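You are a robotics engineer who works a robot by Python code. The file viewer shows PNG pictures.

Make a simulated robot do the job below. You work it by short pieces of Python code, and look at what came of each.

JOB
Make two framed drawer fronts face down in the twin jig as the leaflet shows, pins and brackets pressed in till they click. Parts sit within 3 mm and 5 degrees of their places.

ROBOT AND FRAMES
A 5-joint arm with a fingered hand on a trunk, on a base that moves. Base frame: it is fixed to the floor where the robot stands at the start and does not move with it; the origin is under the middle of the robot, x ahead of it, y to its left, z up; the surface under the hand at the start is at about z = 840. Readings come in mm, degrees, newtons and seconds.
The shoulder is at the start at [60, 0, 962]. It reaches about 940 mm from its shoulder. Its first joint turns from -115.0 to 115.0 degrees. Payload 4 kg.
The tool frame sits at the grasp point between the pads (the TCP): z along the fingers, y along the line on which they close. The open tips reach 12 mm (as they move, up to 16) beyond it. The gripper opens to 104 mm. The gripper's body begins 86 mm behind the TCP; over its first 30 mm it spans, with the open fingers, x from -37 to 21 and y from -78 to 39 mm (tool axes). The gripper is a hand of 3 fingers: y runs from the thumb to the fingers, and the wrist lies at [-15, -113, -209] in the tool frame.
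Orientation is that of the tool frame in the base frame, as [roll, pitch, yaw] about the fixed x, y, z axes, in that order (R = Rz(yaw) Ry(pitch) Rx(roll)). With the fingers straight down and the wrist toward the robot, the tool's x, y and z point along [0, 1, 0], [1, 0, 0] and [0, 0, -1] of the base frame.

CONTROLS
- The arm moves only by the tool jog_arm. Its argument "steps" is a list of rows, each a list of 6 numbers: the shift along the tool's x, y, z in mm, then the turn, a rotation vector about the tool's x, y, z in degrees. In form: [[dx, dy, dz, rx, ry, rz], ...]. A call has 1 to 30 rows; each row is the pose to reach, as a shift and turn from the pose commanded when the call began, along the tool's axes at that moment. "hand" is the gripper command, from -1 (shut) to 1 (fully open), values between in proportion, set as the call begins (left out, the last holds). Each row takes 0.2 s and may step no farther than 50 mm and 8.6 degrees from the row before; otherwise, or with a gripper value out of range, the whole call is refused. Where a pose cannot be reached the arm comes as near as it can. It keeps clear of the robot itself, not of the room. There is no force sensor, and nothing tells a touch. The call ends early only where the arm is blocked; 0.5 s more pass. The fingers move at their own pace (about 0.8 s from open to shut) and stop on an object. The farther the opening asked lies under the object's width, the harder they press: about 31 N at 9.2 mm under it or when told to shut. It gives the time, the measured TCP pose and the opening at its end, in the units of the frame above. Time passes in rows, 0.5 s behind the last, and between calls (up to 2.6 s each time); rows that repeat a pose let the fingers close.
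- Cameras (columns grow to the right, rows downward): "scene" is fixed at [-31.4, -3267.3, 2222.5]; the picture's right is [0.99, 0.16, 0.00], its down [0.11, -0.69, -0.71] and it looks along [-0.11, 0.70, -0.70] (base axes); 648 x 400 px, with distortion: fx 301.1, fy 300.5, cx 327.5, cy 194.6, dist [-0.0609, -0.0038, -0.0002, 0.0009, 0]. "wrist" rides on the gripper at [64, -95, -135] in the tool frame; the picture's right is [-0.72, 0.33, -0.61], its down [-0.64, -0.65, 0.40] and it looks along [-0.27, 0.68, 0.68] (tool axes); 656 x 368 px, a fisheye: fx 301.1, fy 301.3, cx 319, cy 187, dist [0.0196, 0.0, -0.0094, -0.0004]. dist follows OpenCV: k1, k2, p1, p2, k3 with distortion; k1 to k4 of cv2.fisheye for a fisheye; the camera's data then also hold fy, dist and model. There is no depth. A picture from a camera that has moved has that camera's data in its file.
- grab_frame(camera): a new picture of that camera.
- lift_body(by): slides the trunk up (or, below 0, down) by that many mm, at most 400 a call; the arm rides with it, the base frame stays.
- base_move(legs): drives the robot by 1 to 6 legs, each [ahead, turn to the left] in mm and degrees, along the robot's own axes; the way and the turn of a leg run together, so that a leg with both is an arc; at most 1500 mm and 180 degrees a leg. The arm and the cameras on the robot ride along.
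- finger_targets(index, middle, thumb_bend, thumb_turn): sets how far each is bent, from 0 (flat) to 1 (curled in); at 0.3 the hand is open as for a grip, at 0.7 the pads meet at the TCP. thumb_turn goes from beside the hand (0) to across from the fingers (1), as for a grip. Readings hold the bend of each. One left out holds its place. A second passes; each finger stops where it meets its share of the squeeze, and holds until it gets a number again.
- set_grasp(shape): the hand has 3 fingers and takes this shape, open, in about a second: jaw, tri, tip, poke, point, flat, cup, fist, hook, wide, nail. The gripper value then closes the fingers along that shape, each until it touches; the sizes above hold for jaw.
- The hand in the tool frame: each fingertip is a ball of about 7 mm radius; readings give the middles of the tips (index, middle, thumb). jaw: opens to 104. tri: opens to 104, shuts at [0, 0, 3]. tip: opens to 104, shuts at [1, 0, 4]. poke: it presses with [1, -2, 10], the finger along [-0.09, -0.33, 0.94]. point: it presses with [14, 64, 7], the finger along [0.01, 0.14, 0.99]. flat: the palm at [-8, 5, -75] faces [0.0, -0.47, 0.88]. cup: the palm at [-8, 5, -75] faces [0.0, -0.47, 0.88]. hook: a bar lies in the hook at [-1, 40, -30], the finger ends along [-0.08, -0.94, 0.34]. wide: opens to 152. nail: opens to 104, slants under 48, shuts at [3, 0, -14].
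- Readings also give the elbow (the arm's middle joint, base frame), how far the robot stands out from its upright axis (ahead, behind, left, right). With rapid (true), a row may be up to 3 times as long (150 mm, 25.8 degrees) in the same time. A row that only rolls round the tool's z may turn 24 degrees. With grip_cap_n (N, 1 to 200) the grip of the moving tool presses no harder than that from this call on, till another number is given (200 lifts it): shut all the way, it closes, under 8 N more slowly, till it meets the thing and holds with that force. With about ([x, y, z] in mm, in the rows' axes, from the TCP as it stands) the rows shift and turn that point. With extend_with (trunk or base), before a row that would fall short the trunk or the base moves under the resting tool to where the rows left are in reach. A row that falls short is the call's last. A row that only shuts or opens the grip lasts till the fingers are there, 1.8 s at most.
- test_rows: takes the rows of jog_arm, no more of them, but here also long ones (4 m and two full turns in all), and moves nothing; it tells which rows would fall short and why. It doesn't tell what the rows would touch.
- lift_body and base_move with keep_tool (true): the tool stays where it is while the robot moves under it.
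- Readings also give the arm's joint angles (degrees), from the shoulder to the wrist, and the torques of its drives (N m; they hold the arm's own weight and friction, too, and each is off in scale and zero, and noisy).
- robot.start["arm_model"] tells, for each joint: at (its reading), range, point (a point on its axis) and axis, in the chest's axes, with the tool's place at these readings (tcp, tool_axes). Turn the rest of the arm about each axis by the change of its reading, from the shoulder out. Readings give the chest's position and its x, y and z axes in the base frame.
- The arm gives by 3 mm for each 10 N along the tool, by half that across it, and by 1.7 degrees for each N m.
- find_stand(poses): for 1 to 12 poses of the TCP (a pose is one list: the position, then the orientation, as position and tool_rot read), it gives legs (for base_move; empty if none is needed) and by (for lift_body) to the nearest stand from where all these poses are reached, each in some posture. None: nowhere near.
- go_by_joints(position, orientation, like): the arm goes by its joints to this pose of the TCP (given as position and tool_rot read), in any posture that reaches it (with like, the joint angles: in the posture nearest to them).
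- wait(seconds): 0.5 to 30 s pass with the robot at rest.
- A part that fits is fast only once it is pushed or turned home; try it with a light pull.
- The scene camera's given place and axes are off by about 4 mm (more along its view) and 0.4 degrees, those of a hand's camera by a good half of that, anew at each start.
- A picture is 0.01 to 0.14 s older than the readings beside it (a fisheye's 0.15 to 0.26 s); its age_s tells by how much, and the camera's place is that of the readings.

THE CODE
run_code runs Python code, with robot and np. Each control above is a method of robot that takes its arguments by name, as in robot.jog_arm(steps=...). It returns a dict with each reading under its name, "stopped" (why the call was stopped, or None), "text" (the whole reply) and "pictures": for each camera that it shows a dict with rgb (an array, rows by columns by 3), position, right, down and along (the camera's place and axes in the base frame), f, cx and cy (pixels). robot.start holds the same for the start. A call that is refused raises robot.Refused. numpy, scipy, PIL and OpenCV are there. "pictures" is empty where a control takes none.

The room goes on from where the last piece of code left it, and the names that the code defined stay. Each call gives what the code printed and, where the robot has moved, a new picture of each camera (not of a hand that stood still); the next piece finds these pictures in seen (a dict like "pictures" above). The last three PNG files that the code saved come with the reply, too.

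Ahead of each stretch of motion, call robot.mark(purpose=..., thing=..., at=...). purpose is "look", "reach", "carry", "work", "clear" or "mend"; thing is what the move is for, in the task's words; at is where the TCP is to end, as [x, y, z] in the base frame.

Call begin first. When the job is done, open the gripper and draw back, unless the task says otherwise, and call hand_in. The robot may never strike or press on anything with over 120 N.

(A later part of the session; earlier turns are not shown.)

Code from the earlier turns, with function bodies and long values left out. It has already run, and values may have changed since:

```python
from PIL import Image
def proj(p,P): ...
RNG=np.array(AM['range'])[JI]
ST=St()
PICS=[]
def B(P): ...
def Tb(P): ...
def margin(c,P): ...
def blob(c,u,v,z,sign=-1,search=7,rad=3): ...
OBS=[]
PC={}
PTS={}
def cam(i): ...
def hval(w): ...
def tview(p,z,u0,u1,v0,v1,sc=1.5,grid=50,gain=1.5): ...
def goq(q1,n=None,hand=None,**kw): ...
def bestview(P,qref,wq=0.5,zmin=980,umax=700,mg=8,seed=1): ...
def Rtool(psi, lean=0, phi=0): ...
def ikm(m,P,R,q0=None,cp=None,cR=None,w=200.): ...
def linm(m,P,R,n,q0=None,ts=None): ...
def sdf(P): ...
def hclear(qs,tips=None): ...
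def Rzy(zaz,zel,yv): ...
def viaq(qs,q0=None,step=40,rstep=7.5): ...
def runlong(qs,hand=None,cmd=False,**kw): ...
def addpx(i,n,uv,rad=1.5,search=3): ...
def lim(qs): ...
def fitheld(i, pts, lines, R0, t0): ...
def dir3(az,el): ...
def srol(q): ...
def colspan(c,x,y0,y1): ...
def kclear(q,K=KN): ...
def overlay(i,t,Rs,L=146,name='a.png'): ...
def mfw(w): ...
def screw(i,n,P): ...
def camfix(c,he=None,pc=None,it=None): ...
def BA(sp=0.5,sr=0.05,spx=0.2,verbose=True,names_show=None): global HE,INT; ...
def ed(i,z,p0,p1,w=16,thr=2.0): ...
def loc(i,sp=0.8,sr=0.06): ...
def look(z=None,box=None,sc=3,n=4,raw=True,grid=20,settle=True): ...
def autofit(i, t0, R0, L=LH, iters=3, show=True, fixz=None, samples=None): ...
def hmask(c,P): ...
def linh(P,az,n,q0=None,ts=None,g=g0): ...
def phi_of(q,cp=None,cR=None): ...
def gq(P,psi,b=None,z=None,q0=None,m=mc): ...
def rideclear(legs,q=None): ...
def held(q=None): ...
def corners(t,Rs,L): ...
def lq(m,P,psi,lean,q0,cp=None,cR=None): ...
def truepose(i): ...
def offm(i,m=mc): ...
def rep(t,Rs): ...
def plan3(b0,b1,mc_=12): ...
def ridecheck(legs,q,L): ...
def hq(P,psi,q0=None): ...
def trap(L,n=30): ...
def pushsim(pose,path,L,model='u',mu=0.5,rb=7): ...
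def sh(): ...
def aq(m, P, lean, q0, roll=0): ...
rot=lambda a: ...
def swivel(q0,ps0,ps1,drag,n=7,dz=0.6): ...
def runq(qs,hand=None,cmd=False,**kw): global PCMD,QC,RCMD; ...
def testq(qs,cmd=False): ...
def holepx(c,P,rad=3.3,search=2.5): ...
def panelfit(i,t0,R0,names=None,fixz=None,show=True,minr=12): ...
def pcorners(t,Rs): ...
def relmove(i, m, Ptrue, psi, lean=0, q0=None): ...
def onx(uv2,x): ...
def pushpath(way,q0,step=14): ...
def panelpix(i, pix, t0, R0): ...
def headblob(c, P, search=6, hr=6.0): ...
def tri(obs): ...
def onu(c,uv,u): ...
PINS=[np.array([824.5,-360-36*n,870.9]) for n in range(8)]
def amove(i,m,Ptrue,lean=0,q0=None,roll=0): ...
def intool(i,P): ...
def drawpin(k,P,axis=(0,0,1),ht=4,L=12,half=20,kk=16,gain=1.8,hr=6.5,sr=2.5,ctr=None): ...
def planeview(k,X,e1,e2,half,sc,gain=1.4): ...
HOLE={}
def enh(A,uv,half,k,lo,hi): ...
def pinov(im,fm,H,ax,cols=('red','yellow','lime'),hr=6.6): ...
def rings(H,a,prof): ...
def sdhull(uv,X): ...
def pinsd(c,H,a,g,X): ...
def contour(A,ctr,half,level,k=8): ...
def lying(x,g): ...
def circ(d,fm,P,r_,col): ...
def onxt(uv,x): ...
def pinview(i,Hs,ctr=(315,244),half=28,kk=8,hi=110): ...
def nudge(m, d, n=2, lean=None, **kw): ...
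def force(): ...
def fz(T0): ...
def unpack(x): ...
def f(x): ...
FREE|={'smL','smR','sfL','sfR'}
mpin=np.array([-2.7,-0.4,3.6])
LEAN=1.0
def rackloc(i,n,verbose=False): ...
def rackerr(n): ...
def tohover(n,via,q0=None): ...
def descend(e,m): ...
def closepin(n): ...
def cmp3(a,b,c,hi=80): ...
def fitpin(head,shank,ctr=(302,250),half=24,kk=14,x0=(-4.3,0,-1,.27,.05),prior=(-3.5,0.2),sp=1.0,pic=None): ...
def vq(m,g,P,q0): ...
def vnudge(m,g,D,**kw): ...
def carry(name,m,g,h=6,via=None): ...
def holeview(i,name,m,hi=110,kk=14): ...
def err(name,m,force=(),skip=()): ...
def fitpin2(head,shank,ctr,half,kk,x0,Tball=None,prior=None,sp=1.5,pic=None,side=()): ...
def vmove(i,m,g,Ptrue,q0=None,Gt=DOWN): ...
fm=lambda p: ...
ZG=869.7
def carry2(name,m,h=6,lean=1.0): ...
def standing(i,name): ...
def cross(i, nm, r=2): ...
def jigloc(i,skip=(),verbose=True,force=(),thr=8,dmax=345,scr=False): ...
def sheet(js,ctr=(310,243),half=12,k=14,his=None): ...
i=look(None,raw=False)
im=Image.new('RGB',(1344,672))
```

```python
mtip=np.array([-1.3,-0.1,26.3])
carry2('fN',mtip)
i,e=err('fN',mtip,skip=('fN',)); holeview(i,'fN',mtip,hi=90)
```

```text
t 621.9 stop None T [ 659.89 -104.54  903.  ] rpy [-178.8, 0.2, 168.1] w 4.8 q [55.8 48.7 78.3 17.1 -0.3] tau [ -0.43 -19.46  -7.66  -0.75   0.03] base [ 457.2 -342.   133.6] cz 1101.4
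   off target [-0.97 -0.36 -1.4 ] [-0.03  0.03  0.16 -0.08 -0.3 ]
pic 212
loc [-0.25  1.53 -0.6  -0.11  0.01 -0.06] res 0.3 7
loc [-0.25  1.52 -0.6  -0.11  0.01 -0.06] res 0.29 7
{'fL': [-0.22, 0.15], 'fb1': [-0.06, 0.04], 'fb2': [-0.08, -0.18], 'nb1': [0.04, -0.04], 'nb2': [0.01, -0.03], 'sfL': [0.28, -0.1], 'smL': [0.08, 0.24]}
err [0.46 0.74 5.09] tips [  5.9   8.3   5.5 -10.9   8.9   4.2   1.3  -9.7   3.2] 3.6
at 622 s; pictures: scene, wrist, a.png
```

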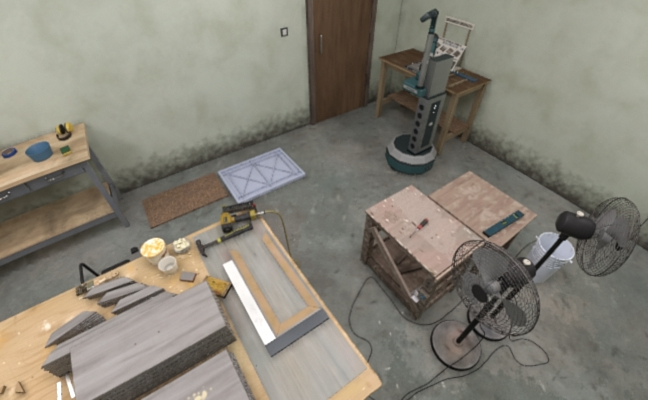

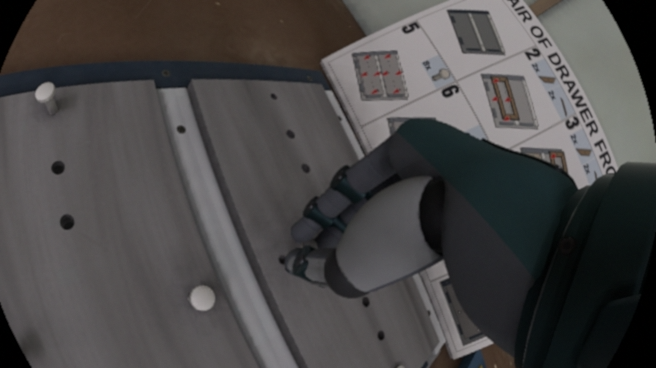

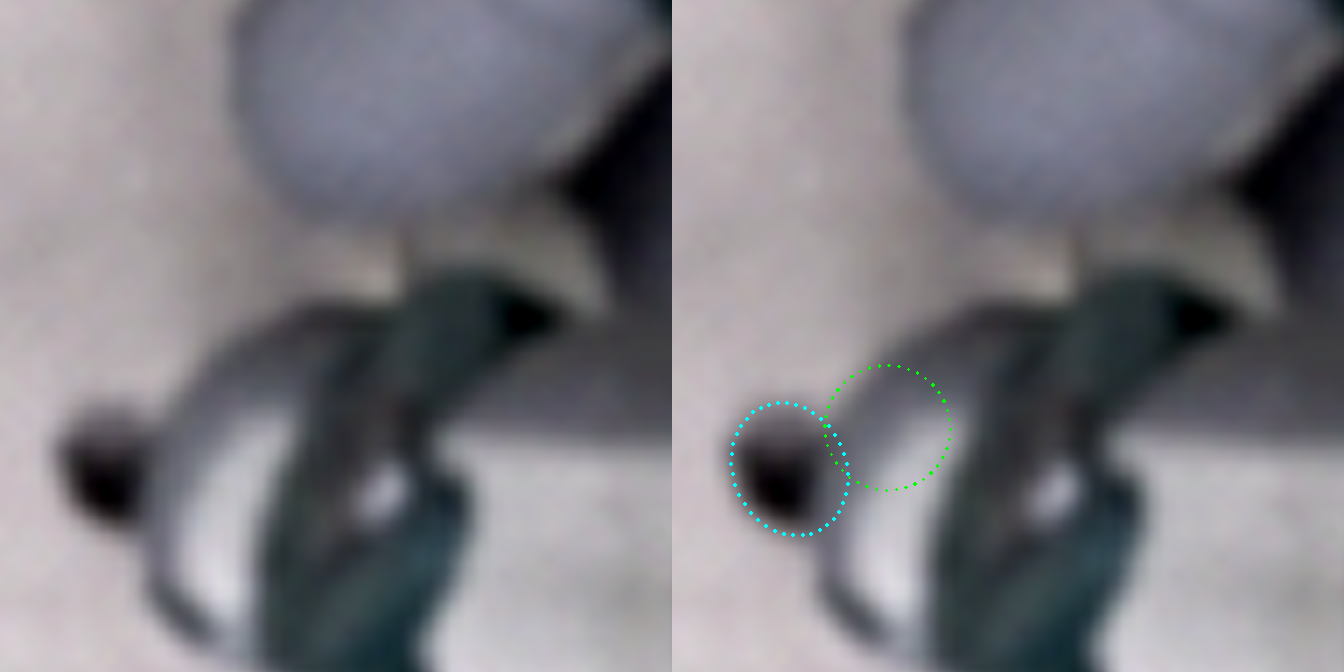

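```python
i=look(None,raw=False,n=10,settle=False); PC[i]=PC[212]
im=Image.new('RGB',(1344,672)); im.paste(enh(PICS[211]['rgb'],(298,250),24,14,5,80),(0,0)); im.paste(enh(PICS[i]['rgb'],(298,250),24,14,15,80),(672,0)); im.save('a.png')
```

```text
pic 213
at 622 s; pictures: a.png
```

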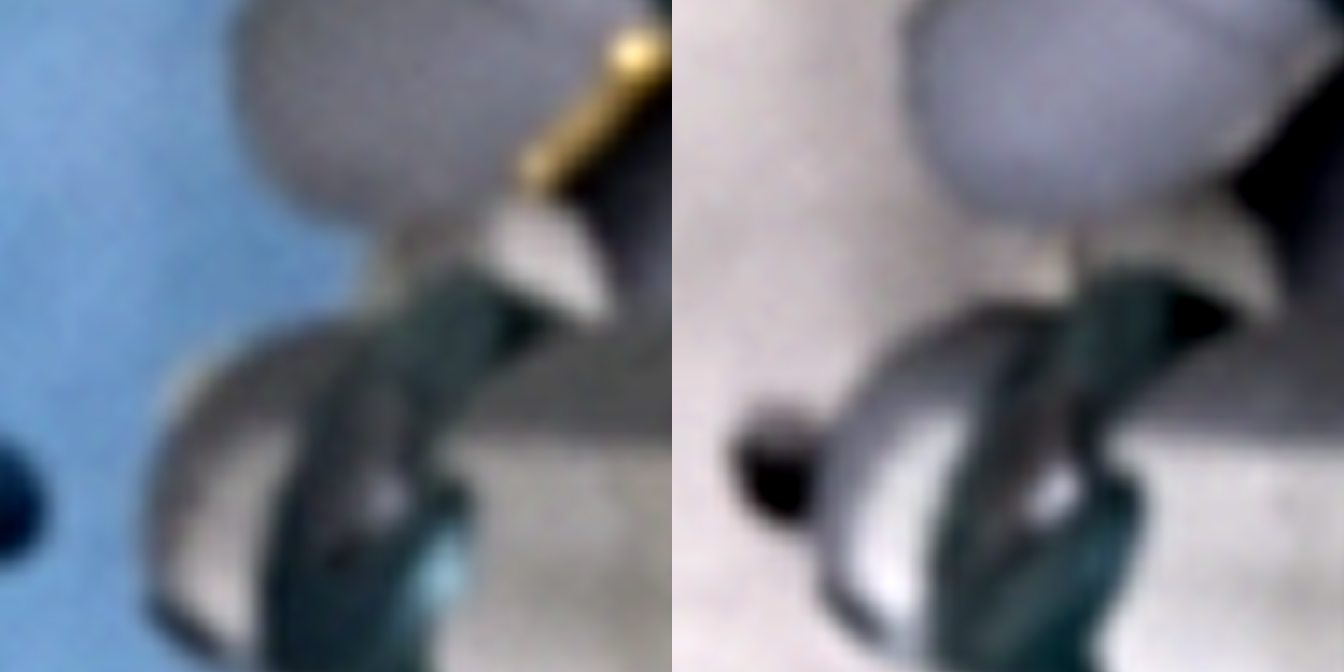

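```python
nudge(mtip,[[-.6,-.8,-2],[-.6,-.8,-4.2]],lean=1.0)
i,e=err('fN',mtip,skip=('fN',)); holeview(i,'fN',mtip,hi=80)
```

```text
t 623.2 stop None T [ 657.68 -103.94  898.6 ] rpy [-178.8, 0.2, 168.1] w 3.2 q [55.8 49.  78.5 16.6 -0.3] tau [ -0.57 -18.86  -7.42  -0.81   0.04] base [ 457.2 -342.   133.6] cz 1101.4
   off target [-0.8   0.03 -1.38] [-0.05  0.08  0.05 -0.02 -0.3 ]
pic 214
loc [ 0.2   0.78 -0.03 -0.16 -0.01 -0.09] res 0.38 7
loc [ 0.2   0.78 -0.03 -0.16 -0.01 -0.09] res 0.38 7
{'fL': [-0.03, 0.07], 'fb1': [-0.28, 0.12], 'fb2': [-0.08, -0.08], 'nb1': [0.02, -0.02], 'nb2': [0.02, -0.07], 'sfL': [0.36, -0.19], 'smL': [0.1, 0.31]}
err [-0.6   0.97  1.31] tips [  6.6   7.5   5.1 -10.9   8.9   4.2   0.4 -10.8   3. ] 2.4
at 624 s; pictures: scene, wrist, a.png
```

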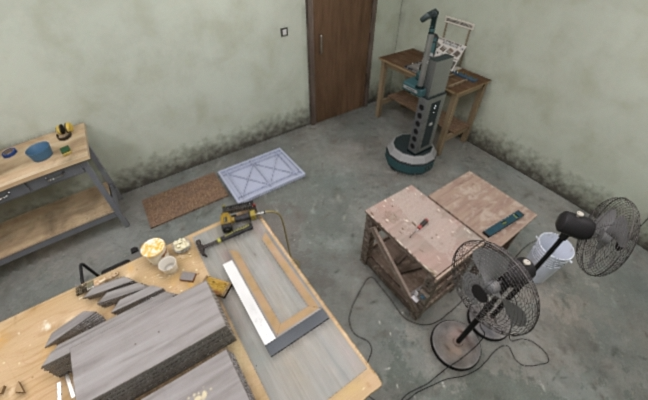

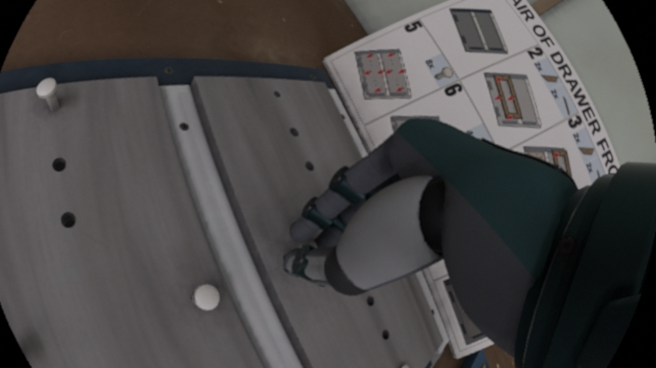

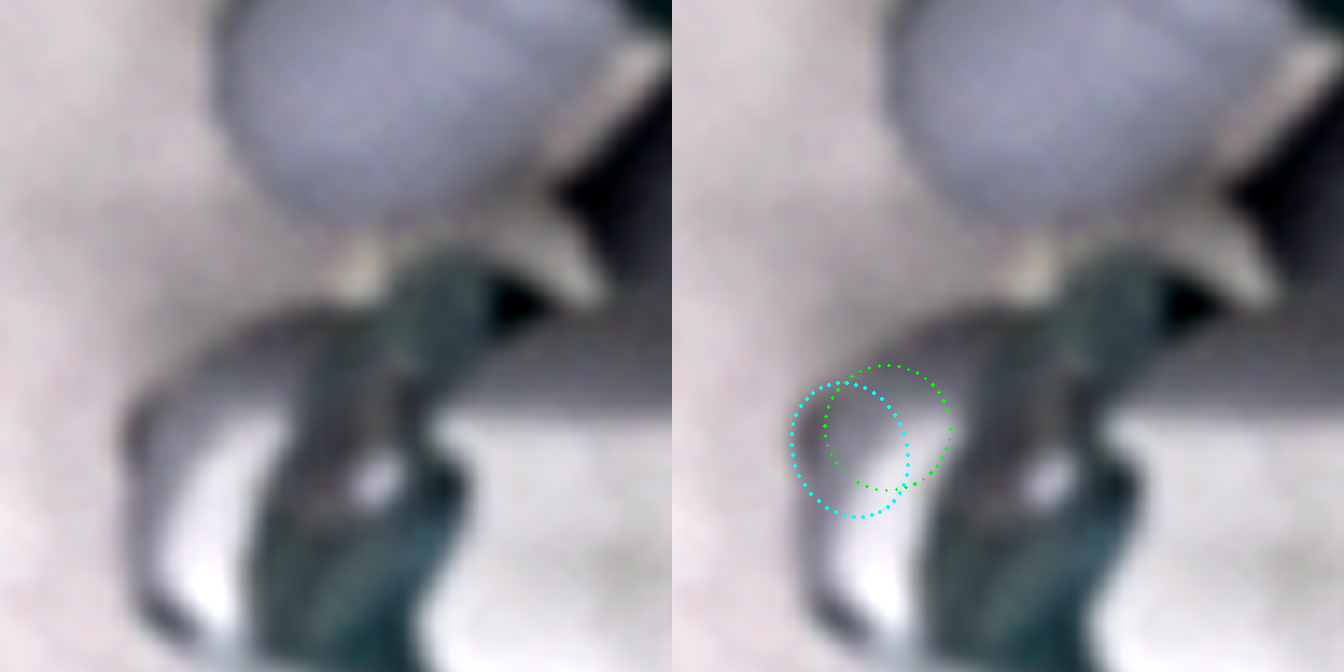

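```python
FREE.discard('fN'); T0=ST.tau.copy()
nudge(mtip,[[.2,-.4,-2.3],[.2,-.4,-4.8]],lean=1.0)
i,e=err('fN',mtip); holeview(i,'fN',mtip,hi=80); print(fz(T0))
```

```text
t 624.5 stop None T [ 659.1 -104.2  892.9] rpy [-179.0, 0.3, 168.2] w 2.4 q [55.9 49.5 78.5 16.  -0.3] tau [ -0.18 -19.05  -6.95  -0.89   0.04] base [ 457.2 -342.   133.6] cz 1101.4
   off target [ 0.07 -0.23 -1.55] [ 0.01  0.13  0.02 -0.13 -0.3 ]
pic 215
loc [ 0.15  1.65 -0.45 -0.07  0.03 -0.06] res 0.38 7
loc [ 0.15  1.65 -0.45 -0.07  0.02 -0.06] res 0.38 7
{'fL': [-0.16, 0.05], 'fb1': [-0.1, 0.07], 'fb2': [-0.02, -0.0], 'nb1': [0.02, -0.06], 'nb2': [-0.01, -0.03], 'sfL': [0.21, -0.29], 'smL': [0.14, 0.31]}
err [-0.05 -0.09 -4.29] tips [  6.6   7.5   5.1 -10.9   8.9   4.2   0.4 -10.8   3. ] 2.4
[-0.4  0.2  0.3]
at 625 s; pictures: scene, wrist, a.png
```

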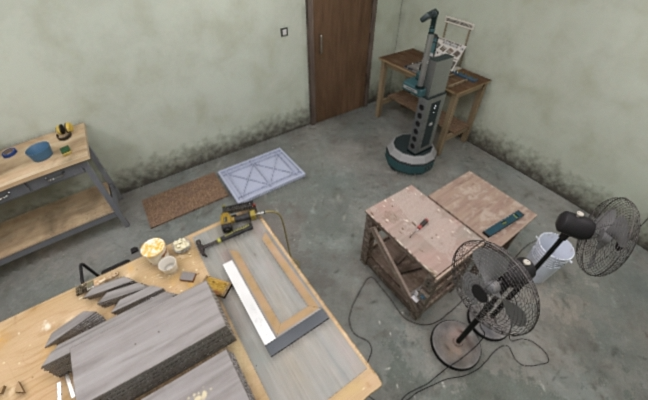

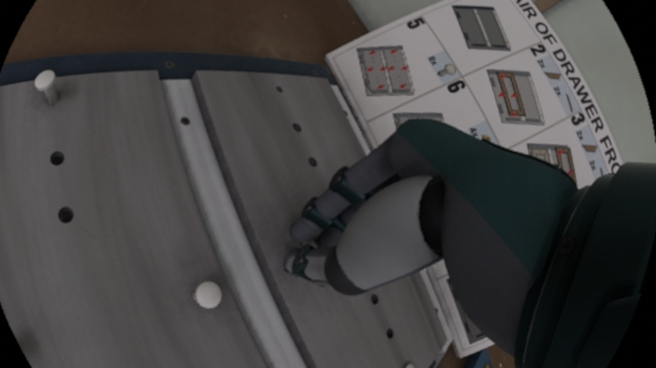

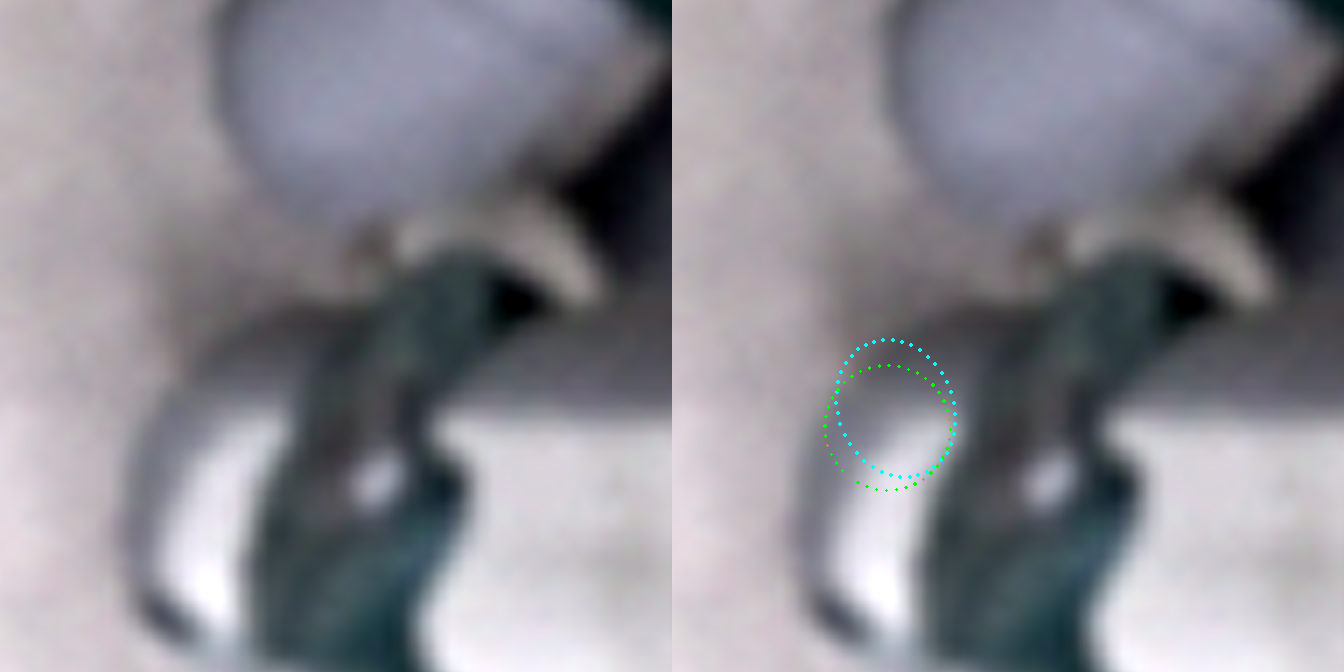

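```python
nudge(mtip,[[0,0,-2],[0,0,-4.2]],lean=1.0)
i,e=err('fN',mtip); holeview(i,'fN',mtip,hi=80); print(fz(T0))
```

```text
t 625.7 stop None T [ 658.34 -104.85  889.9 ] rpy [-179.0, 0.2, 168.1] w 3.0 q [55.9 49.9 78.5 15.7 -0.3] tau [ -0.43 -18.56  -6.45  -0.67   0.01] base [ 457.2 -342.   133.6] cz 1101.4
   off target [-0.34 -0.68 -1.42] [ 0.01  0.12  0.01 -0.03 -0.3 ]
pic 216
loc [ 0.49  0.38 -0.75 -0.11 -0.   -0.03] res 0.38 7
loc [ 0.49  0.38 -0.75 -0.11 -0.   -0.03] res 0.38 7
{'fL': [-0.08, 0.0], 'fb1': [-0.11, -0.1], 'fb2': [-0.04, 0.05], 'nb1': [0.02, -0.04], 'nb2': [-0.0, -0.02], 'sfL': [0.21, -0.07], 'smL': [0.09, 0.3]}
err [-0.17  0.14 -7.5 ] tips [  6.6   7.5   5.1 -11.1  10.5   4.    0.4 -10.8   3. ] 3.0
[-0.3  0.6  1.5]
at 626 s; pictures: scene, wrist, a.png
```

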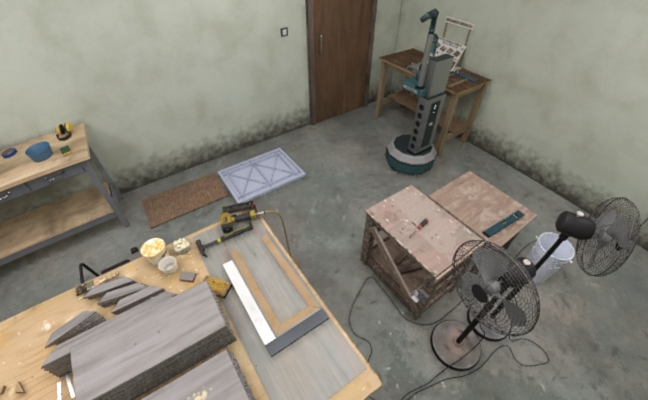

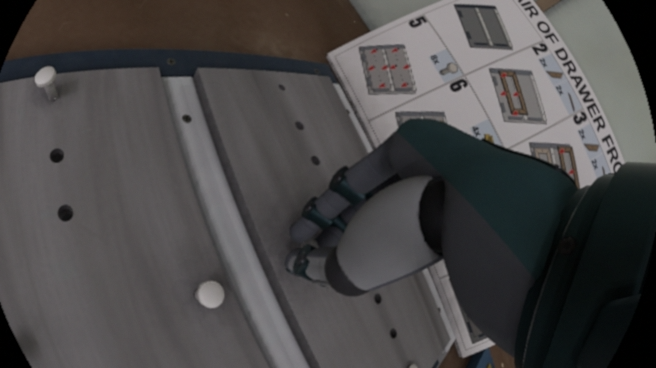

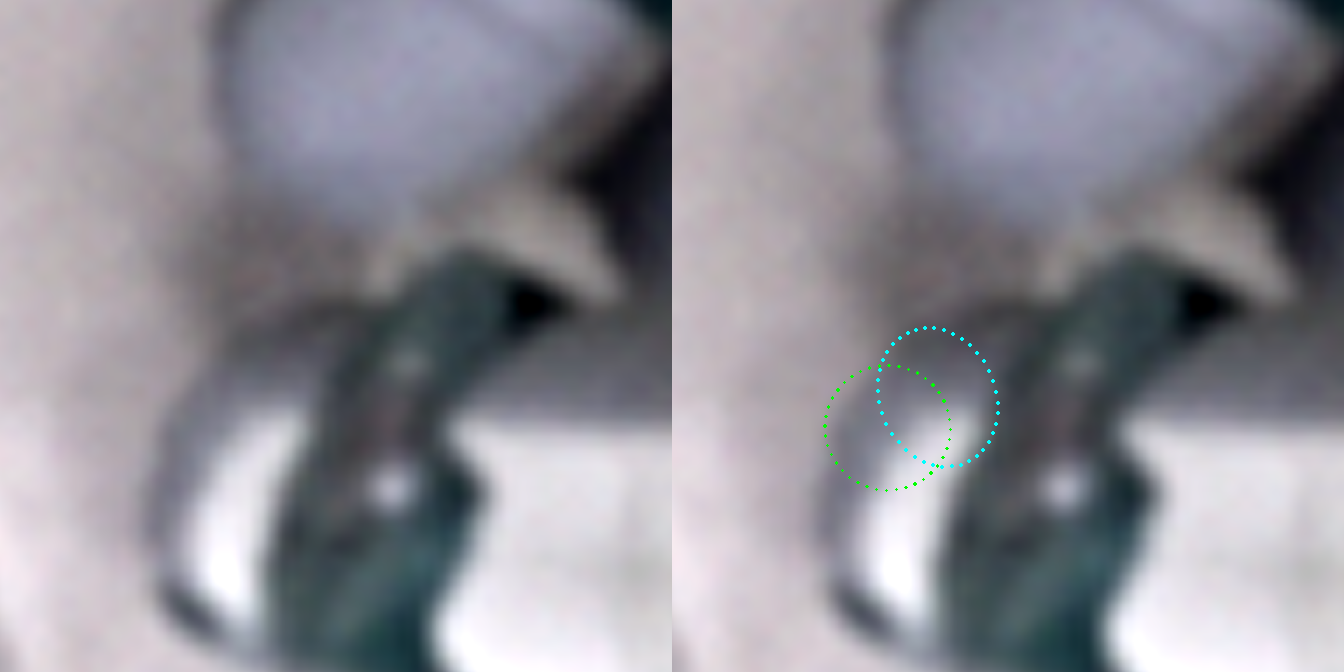

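```python
robot.mark(purpose='clear',thing='pin',at=[float(x) for x in B(HOLE['fN']+[0,0,55])])
nudge(mtip,[[0,0,0],[0,0,0],[0,0,4],[0,0,16],[0,0,38]],lean=1.0,hand=hval(22))
i=look(None,raw=False); jigloc(i)
standing(i,'fN').save('a.png')
```

```text
t 628.5 stop None T [ 659.1 -104.2  927.3] rpy [-179.0, 0.2, 168.1] w 20.5 q [55.9 46.4 78.1 19.6 -0.3] tau [ -0.43 -18.8   -7.82  -0.94   0.03] base [ 457.2 -342.   133.6] cz 1101.4
   off target [-0.02 -0.43 -1.79] [ 0.01  0.14  0.   -0.04 -0.3 ]
pic 217
loc [ 0.41  1.02 -1.5  -0.05 -0.05 -0.06] res 0.29 6
loc [ 0.43  1.01 -1.5  -0.05 -0.05 -0.05] res 0.26 7
{'fL': [-0.1, 0.18], 'fb1': [0.03, -0.04], 'fb2': [-0.06, -0.26], 'nb1': [0.07, -0.03], 'nb2': [-0.0, -0.02], 'sfL': [-0.05, -0.18], 'smL': [-0.01, 0.22]}
at 629 s; pictures: scene, wrist, a.png
```

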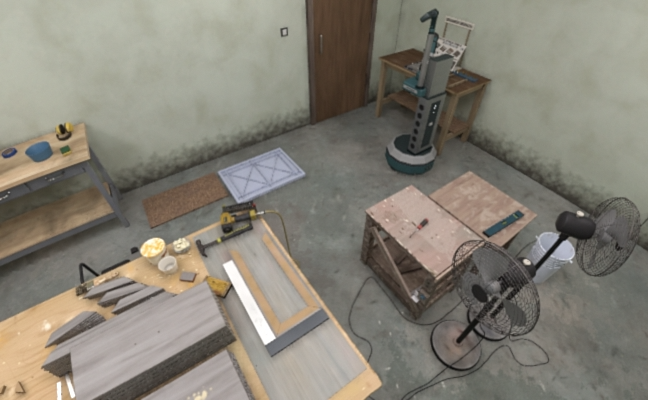

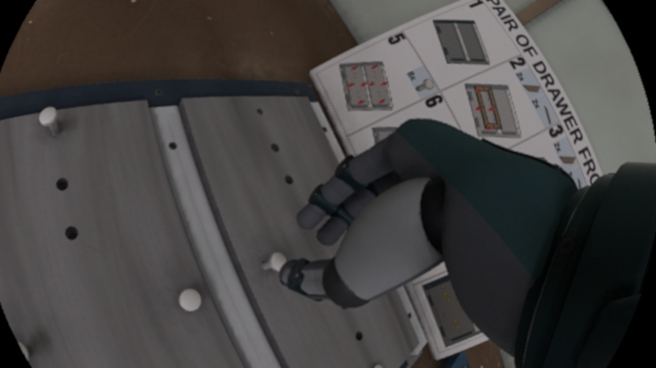

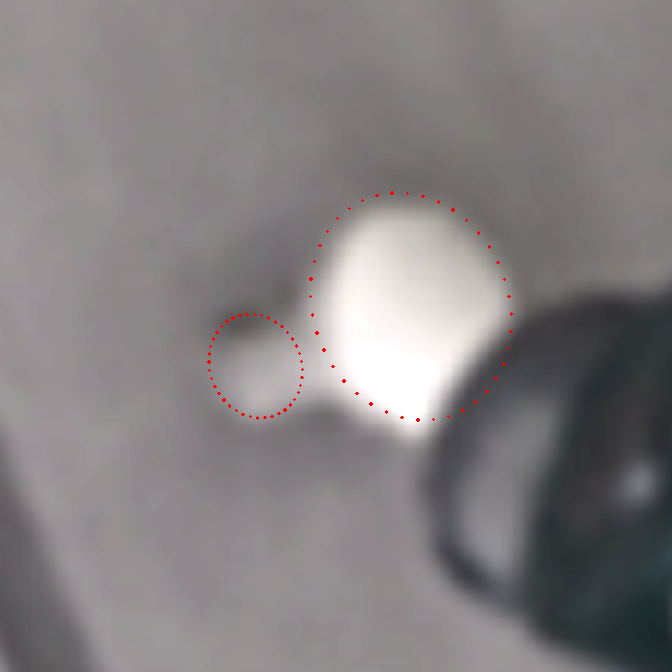

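```python
for n in ('fF','fL','nR'):
    for h in (-8,6,45):
        try: print(n,h,aq(mtip,HOLE[n]+[0,0,h],1.0,ST.q))
        except AssertionError as ex: print(n,h,'no',ex)
print(RNG)
```

```text
fF -8 [60.27 69.94 39.33 34.71  0.  ]
fF 6 [60.27 68.81 39.24 35.94  0.  ]
fF 45 [60.27 66.22 37.88 39.89  0.  ]
fL -8 no (np.float64(20.180758480071354), array([50.39, 84.03, 12.31, 45.95]))
fL 6 no (np.float64(20.400523279487913), array([50.39, 82.89, 12.31, 47.07]))
fL 45 no (np.float64(26.89639274638302), array([50.39, 79.75, 12.31, 49.94]))
nR -8 [ 60.27  28.44 119.67  -4.12   0.  ]
nR 6 [ 60.27  26.52 119.63  -2.16   0.  ]
nR 45 [ 60.27  21.49 119.     3.5    0.  ]
[[-112.  112.]
 [ -18.  155.]
 [   2.  147.]
 [-115.  115.]
 [-172.  172.]]
at 629 s; pictures: none, as the robot has not moved
```

```python
tohover(1,[np.array([780,-325,914.])])
i,e=rackerr(1)
```

```text
t 632.2 stop None T [ 823.63 -389.3   885.1 ] rpy [-179.0, 0.1, 141.5] w 19.1 q [82.2 58.6 62.6 22.8  0.1] tau [ -0.1  -20.52  -8.1   -0.81   0.03] base [ 457.2 -342.   133.6] cz 1101.4
   off target [-1.44  0.81  0.83] [-0.07 -0.33  0.5  -0.16  0.1 ]
pic 218
loc [ 0.13 -0.57 -1.03 -0.1  -0.08  0.24] res 0.08 2
loc [ 0.13 -0.58 -1.02 -0.1  -0.08  0.24] res 0.08 2
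err [-0.43  1.   10.86] head [1.76 0.74] 41 lean 0.9 tips [  5.9  17.6   3.7 -10.9  17.7   3.6  -0.2 -17.9   3.5] 19.1
at 633 s; pictures: scene, wrist
```

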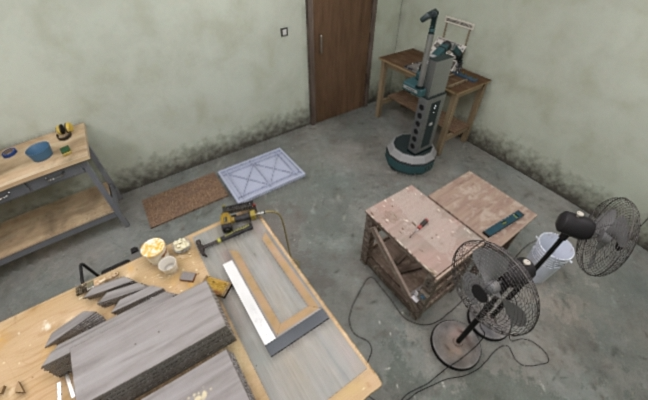

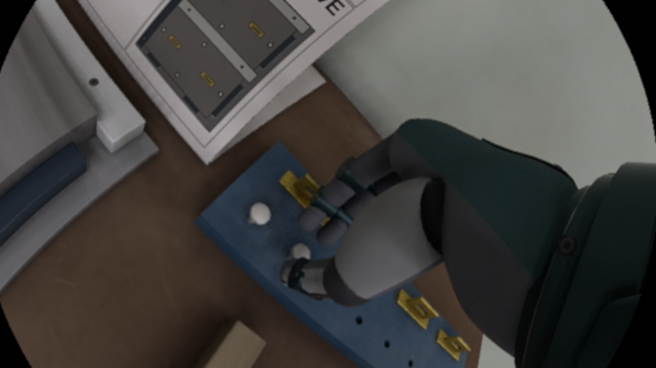

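```python
for k in range(2,8):
    P=np.array([824.5,-360-36*k,858.5]); L=[]
    for j in list(range(180,185))+list(range(192,198))+list(range(206,211)):
        if j not in PC: continue
        c=cam(j); uv=proj(c,B(P))
        if not(uv[0]>350 and 300<uv[1]<360): continue
        b=blob(c,P[0],P[1],P[2],-1,3,3)
        if b is not None and b[2]>4: L.append(np.r_[j,b[1]-P[:2],b[2]])
    print(k,np.array(L).round(2).tolist())
```

```text
2 []
3 []
4 [[206.0, 0.71, -0.22, 20.69], [207.0, 0.7, -0.49, 20.31], [208.0, 0.71, -0.41, 21.08], [209.0, 0.77, -0.25, 22.29], [210.0, 0.51, 0.12, 21.05]]
5 [[192.0, -0.3, -0.04, 20.96], [193.0, -0.16, -0.03, 22.96], [194.0, 0.18, 0.07, 22.8], [195.0, 0.1, 0.02, 22.38], [196.0, -0.01, 0.08, 22.53], [197.0, -0.04, -0.24, 23.05], [206.0, 0.92, -0.25, 21.02], [207.0, 1.02, -0.63, 21.55], [208.0, 1.1, -0.54, 22.11], [209.0, 0.97, -0.35, 22.41], [210.0, 0.75, 0.28, 21.02]]
6 [[180.0, -0.01, -0.13, 21.18], [181.0, -0.02, 0.3, 21.76], [182.0, -0.06, 0.11, 21.95], [183.0, -0.07, 0.25, 21.36], [184.0, 0.06, -0.37, 21.19], [192.0, -0.09, 0.28, 21.29], [193.0, -0.04, -0.08, 22.02], [194.0, 0.13, 0.11, 21.6], [195.0, 0.22, 0.04, 21.43], [196.0, 0.02, 0.08, 21.97], [197.0, -0.11, -0.22, 22.26], [206.0, 1.27, -0.48, 19.29], [207.0, 1.16, -1.03, 20.29], [208.0, 1.15, -0.83, 20.58], [209.0, 1.14, -0.61, 21.39], [210.0, 1.0, 0.3, 20.39]]
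7 [[180.0, -0.2, -0.16, 22.12], [181.0, -0.04, 0.38, 22.6], [182.0, -0.17, 0.07, 22.42], [183.0, -0.0, 0.33, 21.69], [184.0, 0.06, -0.45, 21.35], [192.0, -0.21, 0.25, 20.98], [193.0, -0.2, -0.06, 21.69], [194.0, 0.18, 0.15, 21.88], [195.0, 0.28, 0.16, 22.21], [196.0, -0.08, 0.25, 21.57], [197.0, -0.13, -0.48, 21.96]]
at 633 s; pictures: none, as the robot has not moved
```

```python
for k in range(8): PTS['rh%d'%k]=B([824.5,-360-36*k,858.5])
def rackloc(i,n,verbose=False,scr=False):
    for it in range(2):
        c=cam(i); OBS[:]=[o for o in OBS if not(o[0]==i)]
        for k in range(8):
            if k<n:
                if margin(c,B(PINS[k])[None])[0]<8: continue
                b=headblob(c,PINS[k],4,6.5)
                if b is not None and b[2]>50: OBS.append((i,'pin%d'%k,b[0],None))
            elif k>n+1:
                P=Tb(PTS['rh%d'%k]); uv=proj(c,B(P))
                if not(uv[0]>350 and 300<uv[1]<360): continue
                b=blob(c,P[0],P[1],P[2],-1,4 if it==0 else 2,3)
                if b is not None and b[2]>12: OBS.append((i,'rh%d'%k,b[0],None))
        if scr:
            P=Tb(PTS['rsfR']); b=blob(c,P[0],P[1],P[2],-1,4 if it==0 else 2,3)
            if b is not None and b[2]>12: OBS.append((i,'rsfR',b[0],None))
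        loc(i,2,.15)
L=[]
for j,n in [(206,2),(207,2),(208,2),(209,2),(210,2),(218,1)]:
    rackloc(j,n); P=HOLE['sfR']; b=blob(cam(j),P[0],P[1],P[2],-1,4,3); p,R=truepose(j); L.append(b[1])
    print(j,(b[1]-P[:2]).round(2),(Tb(p+R@mpin)-[*PINS[n][:2],ZG]).round(2))
```

```text
loc [-0.33  0.21  0.57  0.04  0.04 -0.16] res 0.09 5
loc [-0.33  0.21  0.57  0.04  0.04 -0.16] res 0.09 5
206 [0.98 0.47] [-1.53  0.1  10.47]
loc [-0.45 -1.1   0.5   0.07  0.09 -0.1 ] res 0.16 5
loc [-0.45 -1.1   0.5   0.07  0.09 -0.1 ] res 0.16 5
207 [0.94 0.99] [ 0.36 -0.79  0.33]
loc [-0.54 -1.02  0.49  0.05  0.07 -0.11] res 0.16 5
loc [-0.54 -1.02  0.49  0.05  0.07 -0.11] res 0.16 5
208 [0.94 0.87] [ 0.5  -0.74  0.15]
loc [-0.74 -0.87  0.28  0.03  0.06 -0.09] res 0.07 5
loc [-0.74 -0.87  0.28  0.03  0.06 -0.09] res 0.07 5
209 [0.91 0.88] [ 0.07 -0.32 -1.44]
loc [-0.47  0.1   1.16 -0.01 -0.02 -0.09] res 0.13 5
loc [-0.47  0.1   1.16 -0.01 -0.02 -0.08] res 0.13 5
210 [0.81 0.95] [-0.38 -0.98  6.91]
loc [-0.14 -0.58 -0.4   0.02  0.04 -0.08] res 0.04 3
loc [-0.14 -0.58 -0.4   0.02  0.04 -0.08] res 0.04 3
218 [0.97 0.97] [-0.95  1.07 11.3 ]
at 633 s; pictures: none, as the robot has not moved
```

```python
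PTS['rsfR']=B(HOLE['sfR']+[.93,.9,0])
def rackerr(n):
    i=look(None,raw=False,n=3); rackloc(i,n,scr=True); p,R=truepose(i); e=Tb(p+R@mpin)-[*PINS[n][:2],ZG]
    print('err',e,'lean %.1f'%np.degrees(np.arcsin(-R[2,1])),'tips',ST.tips.ravel(),ST.w); return i,e
e=np.array([-.95,1.07,11.3])
descend(e-np.array([-.2,-.1,0.5]),mpin)
i,e=rackerr(1)
```

```text
t 633.7 stop None T [ 824.7  -394.09  871.4 ] rpy [-179.0, 0.0, 141.4] w 19.1 q [82.3 59.8 62.2 22.  -0.1] tau [ -0.36 -20.79  -7.86  -0.74   0.03] base [ 457.2 -342.   133.6] cz 1101.4
   off target [-1.22  0.67  0.6 ] [-0.07 -0.27  0.42 -0.14 -0.1 ]
pic 219
loc [-0.16 -0.05  0.95  0.08  0.08 -0.07] res 0.09 4
loc [-0.17 -0.06  0.95  0.08  0.08 -0.07] res 0.09 4
err [-0.22 -0.57  0.48] lean 0.9 tips [  5.9  17.6   3.7 -10.9  17.7   3.6  -0.2 -17.9   3.5] 19.1
at 634 s; pictures: scene, wrist
```

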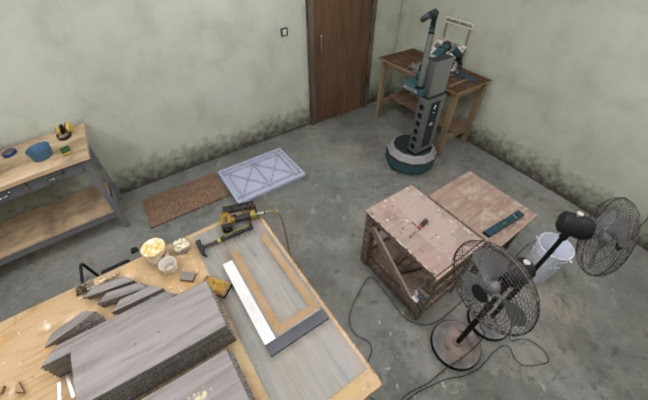

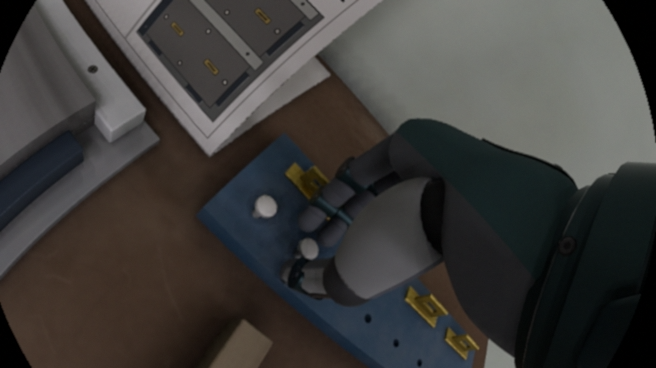

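```python
nudge(mpin,[[0,0,0]]*3,hand=-1,grip_cap_n=4,lean=LEAN)
i,e=rackerr(1); cmp3(145,182,i)
```

```text
t 635.5 stop None T [ 824.7  -394.23  871.2 ] rpy [-179.0, 0.0, 141.4] w 4.6 q [82.3 59.8 62.2 22.  -0.1] tau [ -0.52 -21.2   -7.82  -0.82   0.06] base [ 457.2 -342.   133.6] cz 1101.4
   off target [-1.23  0.67  0.57] [-0.07 -0.27  0.41 -0.13 -0.1 ]
pic 220
loc [-0.09 -0.08  1.    0.09  0.09 -0.06] res 0.08 4
loc [-0.09 -0.08  1.01  0.09  0.09 -0.06] res 0.08 4
err [-0.18 -0.58  0.52] lean 0.9 tips [  5.2   7.2   3.6 -11.5  10.3   3.9   0.5 -12.1   2.5] 4.9
at 636 s; pictures: scene, wrist, a.png
```

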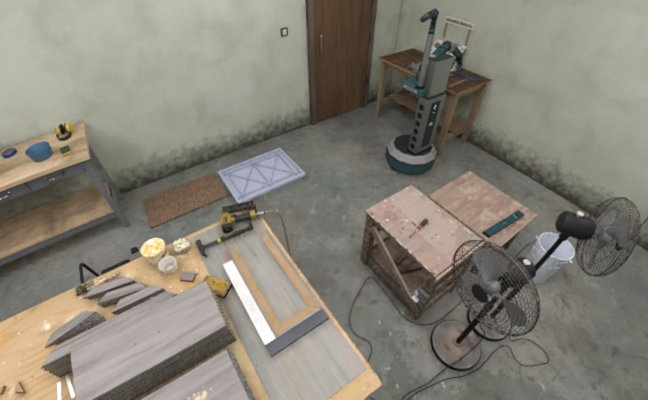

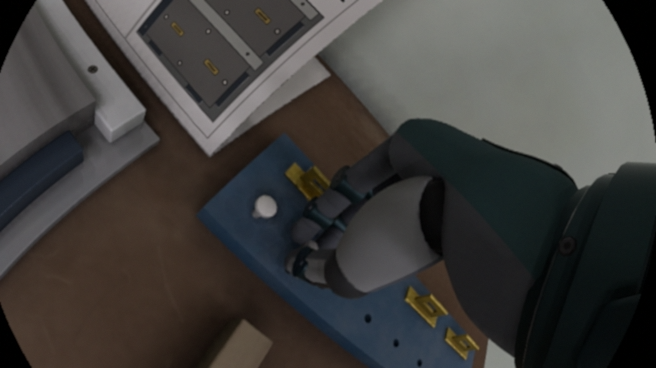

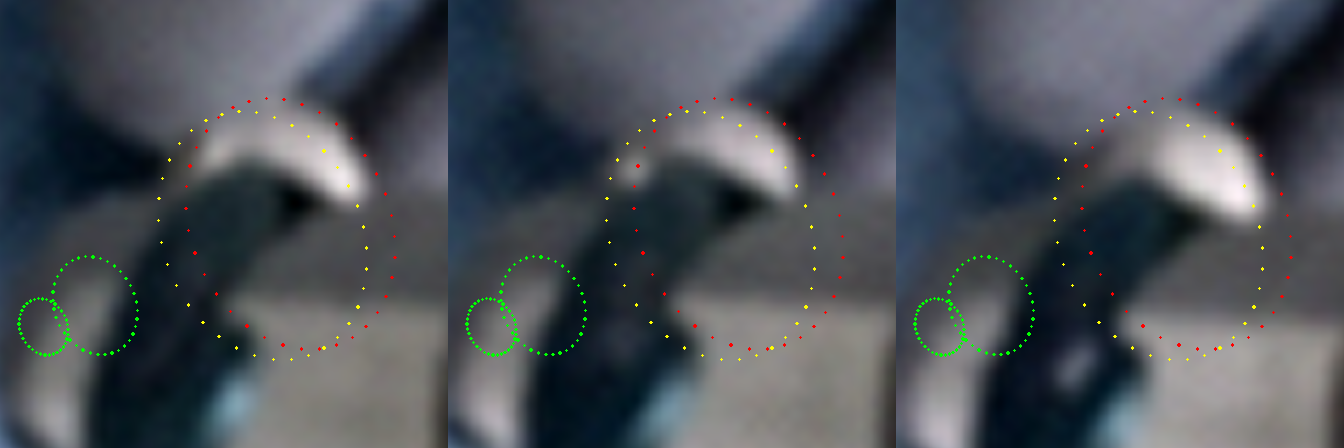

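```python
nudge(mpin,[[0,0,-1.6],[0,0,-3.2]],grip_cap_n=2.5,lean=LEAN)
i,e=rackerr(1); cmp3(146,183,i)
```

```text
t 636.7 stop None T [ 824.76 -393.17  871.1 ] rpy [-179.1, 0.0, 141.4] w 5.3 q [82.3 60.  62.2 21.7 -0.1] tau [ -1.02 -19.52  -6.32  -0.55   0.1 ] base [ 457.2 -342.   133.6] cz 1101.4
   off target [-1.04  0.74  1.9 ] [-0.07 -0.38  0.45 -0.16 -0.1 ]
pic 221
loc [-0.11  0.04 -0.07  0.1   0.12 -0.08] res 0.05 4
loc [-0.11  0.04 -0.06  0.1   0.12 -0.08] res 0.06 4
err [-0.52 -0.07 -1.12] lean 0.9 tips [  5.2   7.2   3.6 -10.8  10.2   4.7   0.5 -12.1   2.5] 5.2
at 637 s; pictures: scene, wrist, a.png
```

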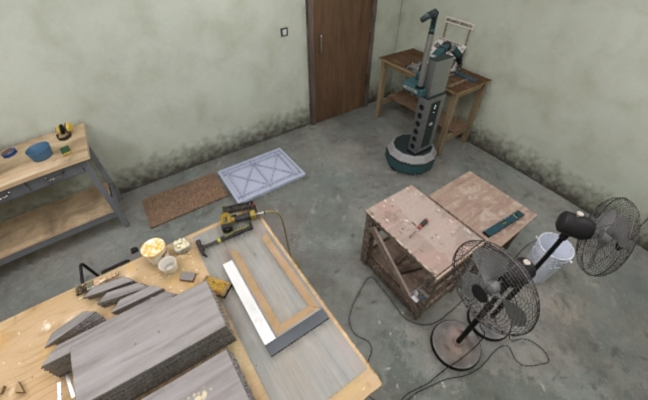

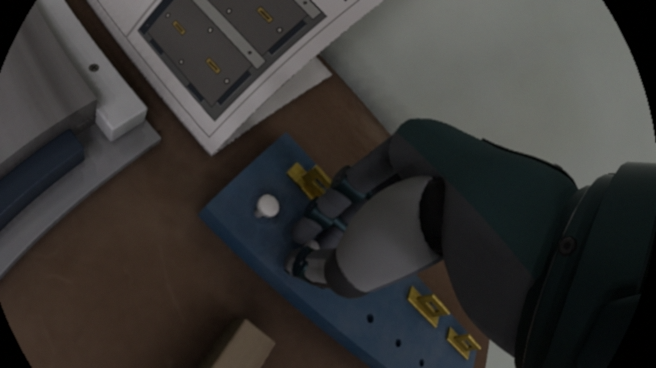

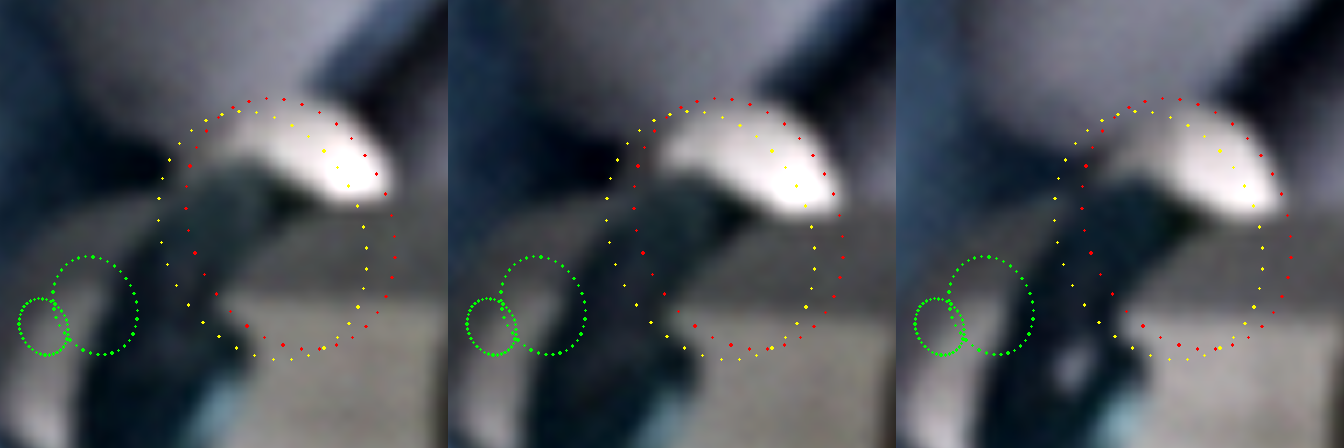

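```python
robot.mark(purpose='carry',thing='pin',at=[float(x) for x in B(HOLE['fF']+[0,0,18])])
nudge(mpin,[[0,0,2.5],[0,0,5.5],[0,0,9],[0,0,15],[0,0,23],[0,0,33]],grip_cap_n=4,lean=LEAN)
i=look(None,raw=False); print(i,ST.w,ST.tips)
im=Image.new('RGB',(1344,672)); im.paste(enh(PICS[185]['rgb'],(298,250),24,14,5,80),(0,0)); im.paste(enh(PICS[i]['rgb'],(298,250),24,14,5,80),(672,0)); im.save('a.png')
```

```text
t 639.2 stop None T [ 824.76 -393.31  902.1 ] rpy [-179.0, 0.0, 141.4] w 4.6 q [82.3 57.1 62.2 24.7 -0.1] tau [ -0.56 -20.43  -7.8   -0.82   0.06] base [ 457.2 -342.   133.6] cz 1101.4
   off target [-0.91  0.75  0.46] [-0.07 -0.25  0.36 -0.12 -0.1 ]
pic 222
222 4.6 [[  5.2   7.2   3.6]
 [-10.8  10.2   4.7]
 [ -0.2 -10.1   3.1]]
at 640 s; pictures: scene, wrist, a.png
```

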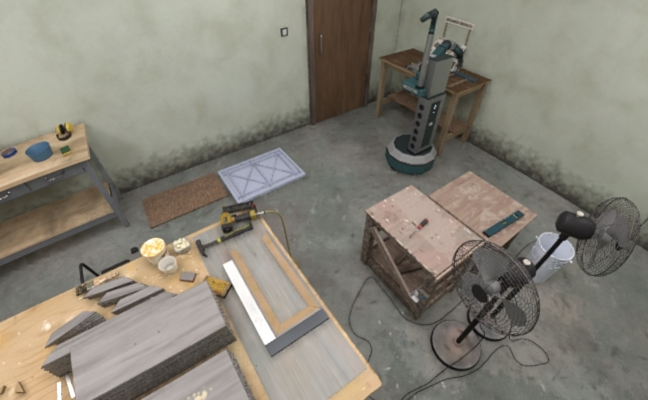

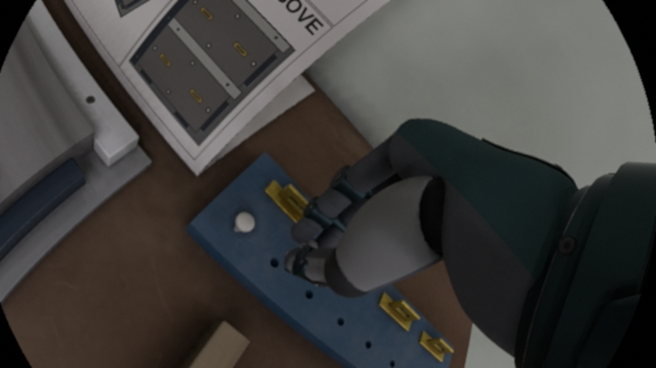

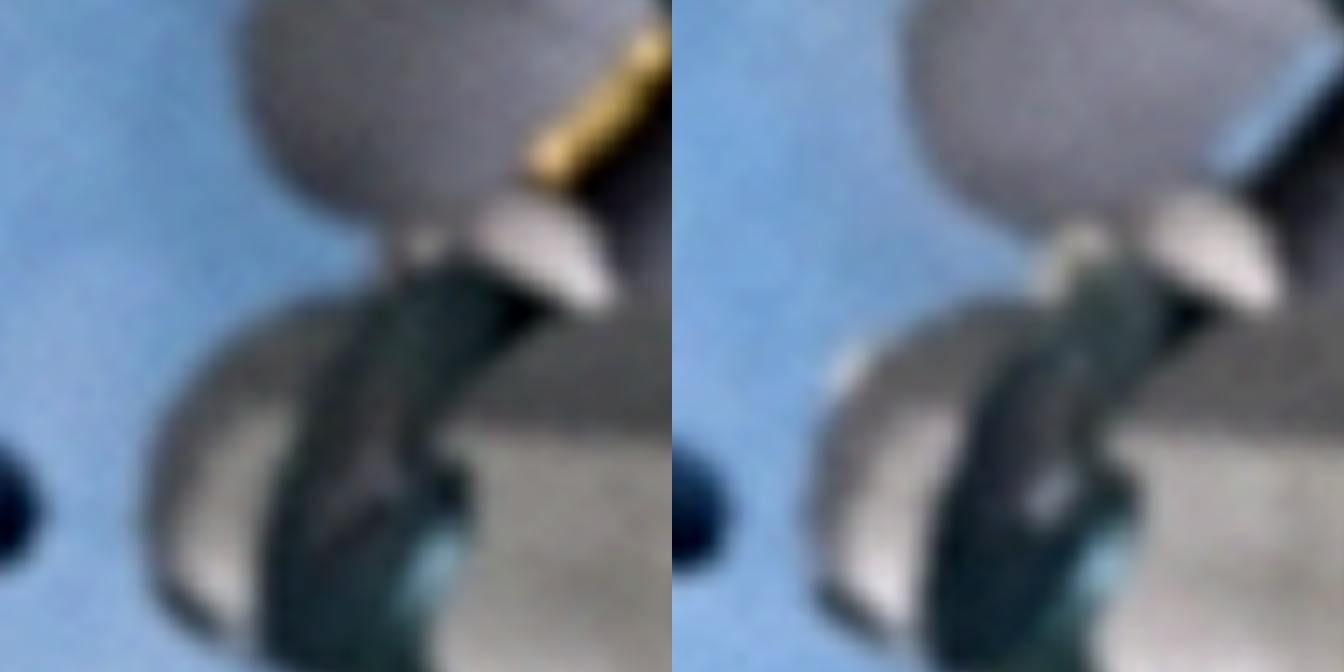

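```python
mtip=np.array([-1.0,0.1,26.3])
def carry3(name,m,via,h=6,lean=1.0):
    P=HOLE[name]; robot.mark(purpose='carry',thing='pin',at=[float(x) for x in B(P+[0,0,18])])
    d=np.array(via[-1],float)-P; d[2]=0; d/=np.linalg.norm(d); qs=[];q=ST.q
    for X in [np.array(v,float) for v in via]+[P+d*45+[0,0,29],P+d*4+[0,0,h+8]]:
        q=aq(m,X,lean,q); qs.append(q)
    qe=aq(m,P+[0,0,h],lean,q); qq=viaq(qs,step=38); qq=qq+[qe]
    return runlong(qq)
carry3('fF',mtip,[(792,-352,900),(772,-270,903)])
i,e=err('fF',mtip,skip=('fF',)); holeview(i,'fF',mtip,hi=80)
```

```text
t 642.4 stop None T [ 769.95 -101.84  905.2 ] rpy [-179.0, 0.0, 163.3] w 4.1 q [60.3 68.8 39.1 36.   0.1] tau [ -1.   -22.8   -8.03  -0.87   0.09] base [ 457.2 -342.   133.6] cz 1101.4
   off target [0.64 0.37 1.15] [ 0.02  0.09 -0.32  0.15  0.1 ]
pic 223
loc [ 0.05  1.14 -0.42 -0.09  0.01  0.03] res 0.32 5
loc [ 0.05  1.13 -0.44 -0.09  0.01  0.03] res 0.32 5
{'fL': [-0.03, -0.11], 'fb1': [-0.02, -0.07], 'fb2': [-0.03, -0.05], 'sfL': [0.18, 0.29], 'smL': [0.02, 0.09]}
err [1.27 2.29 6.74] tips [  5.2   7.2   3.6 -10.4   8.3   4.1  -0.2 -10.1   3.1] 3.7
at 643 s; pictures: scene, wrist, a.png
```

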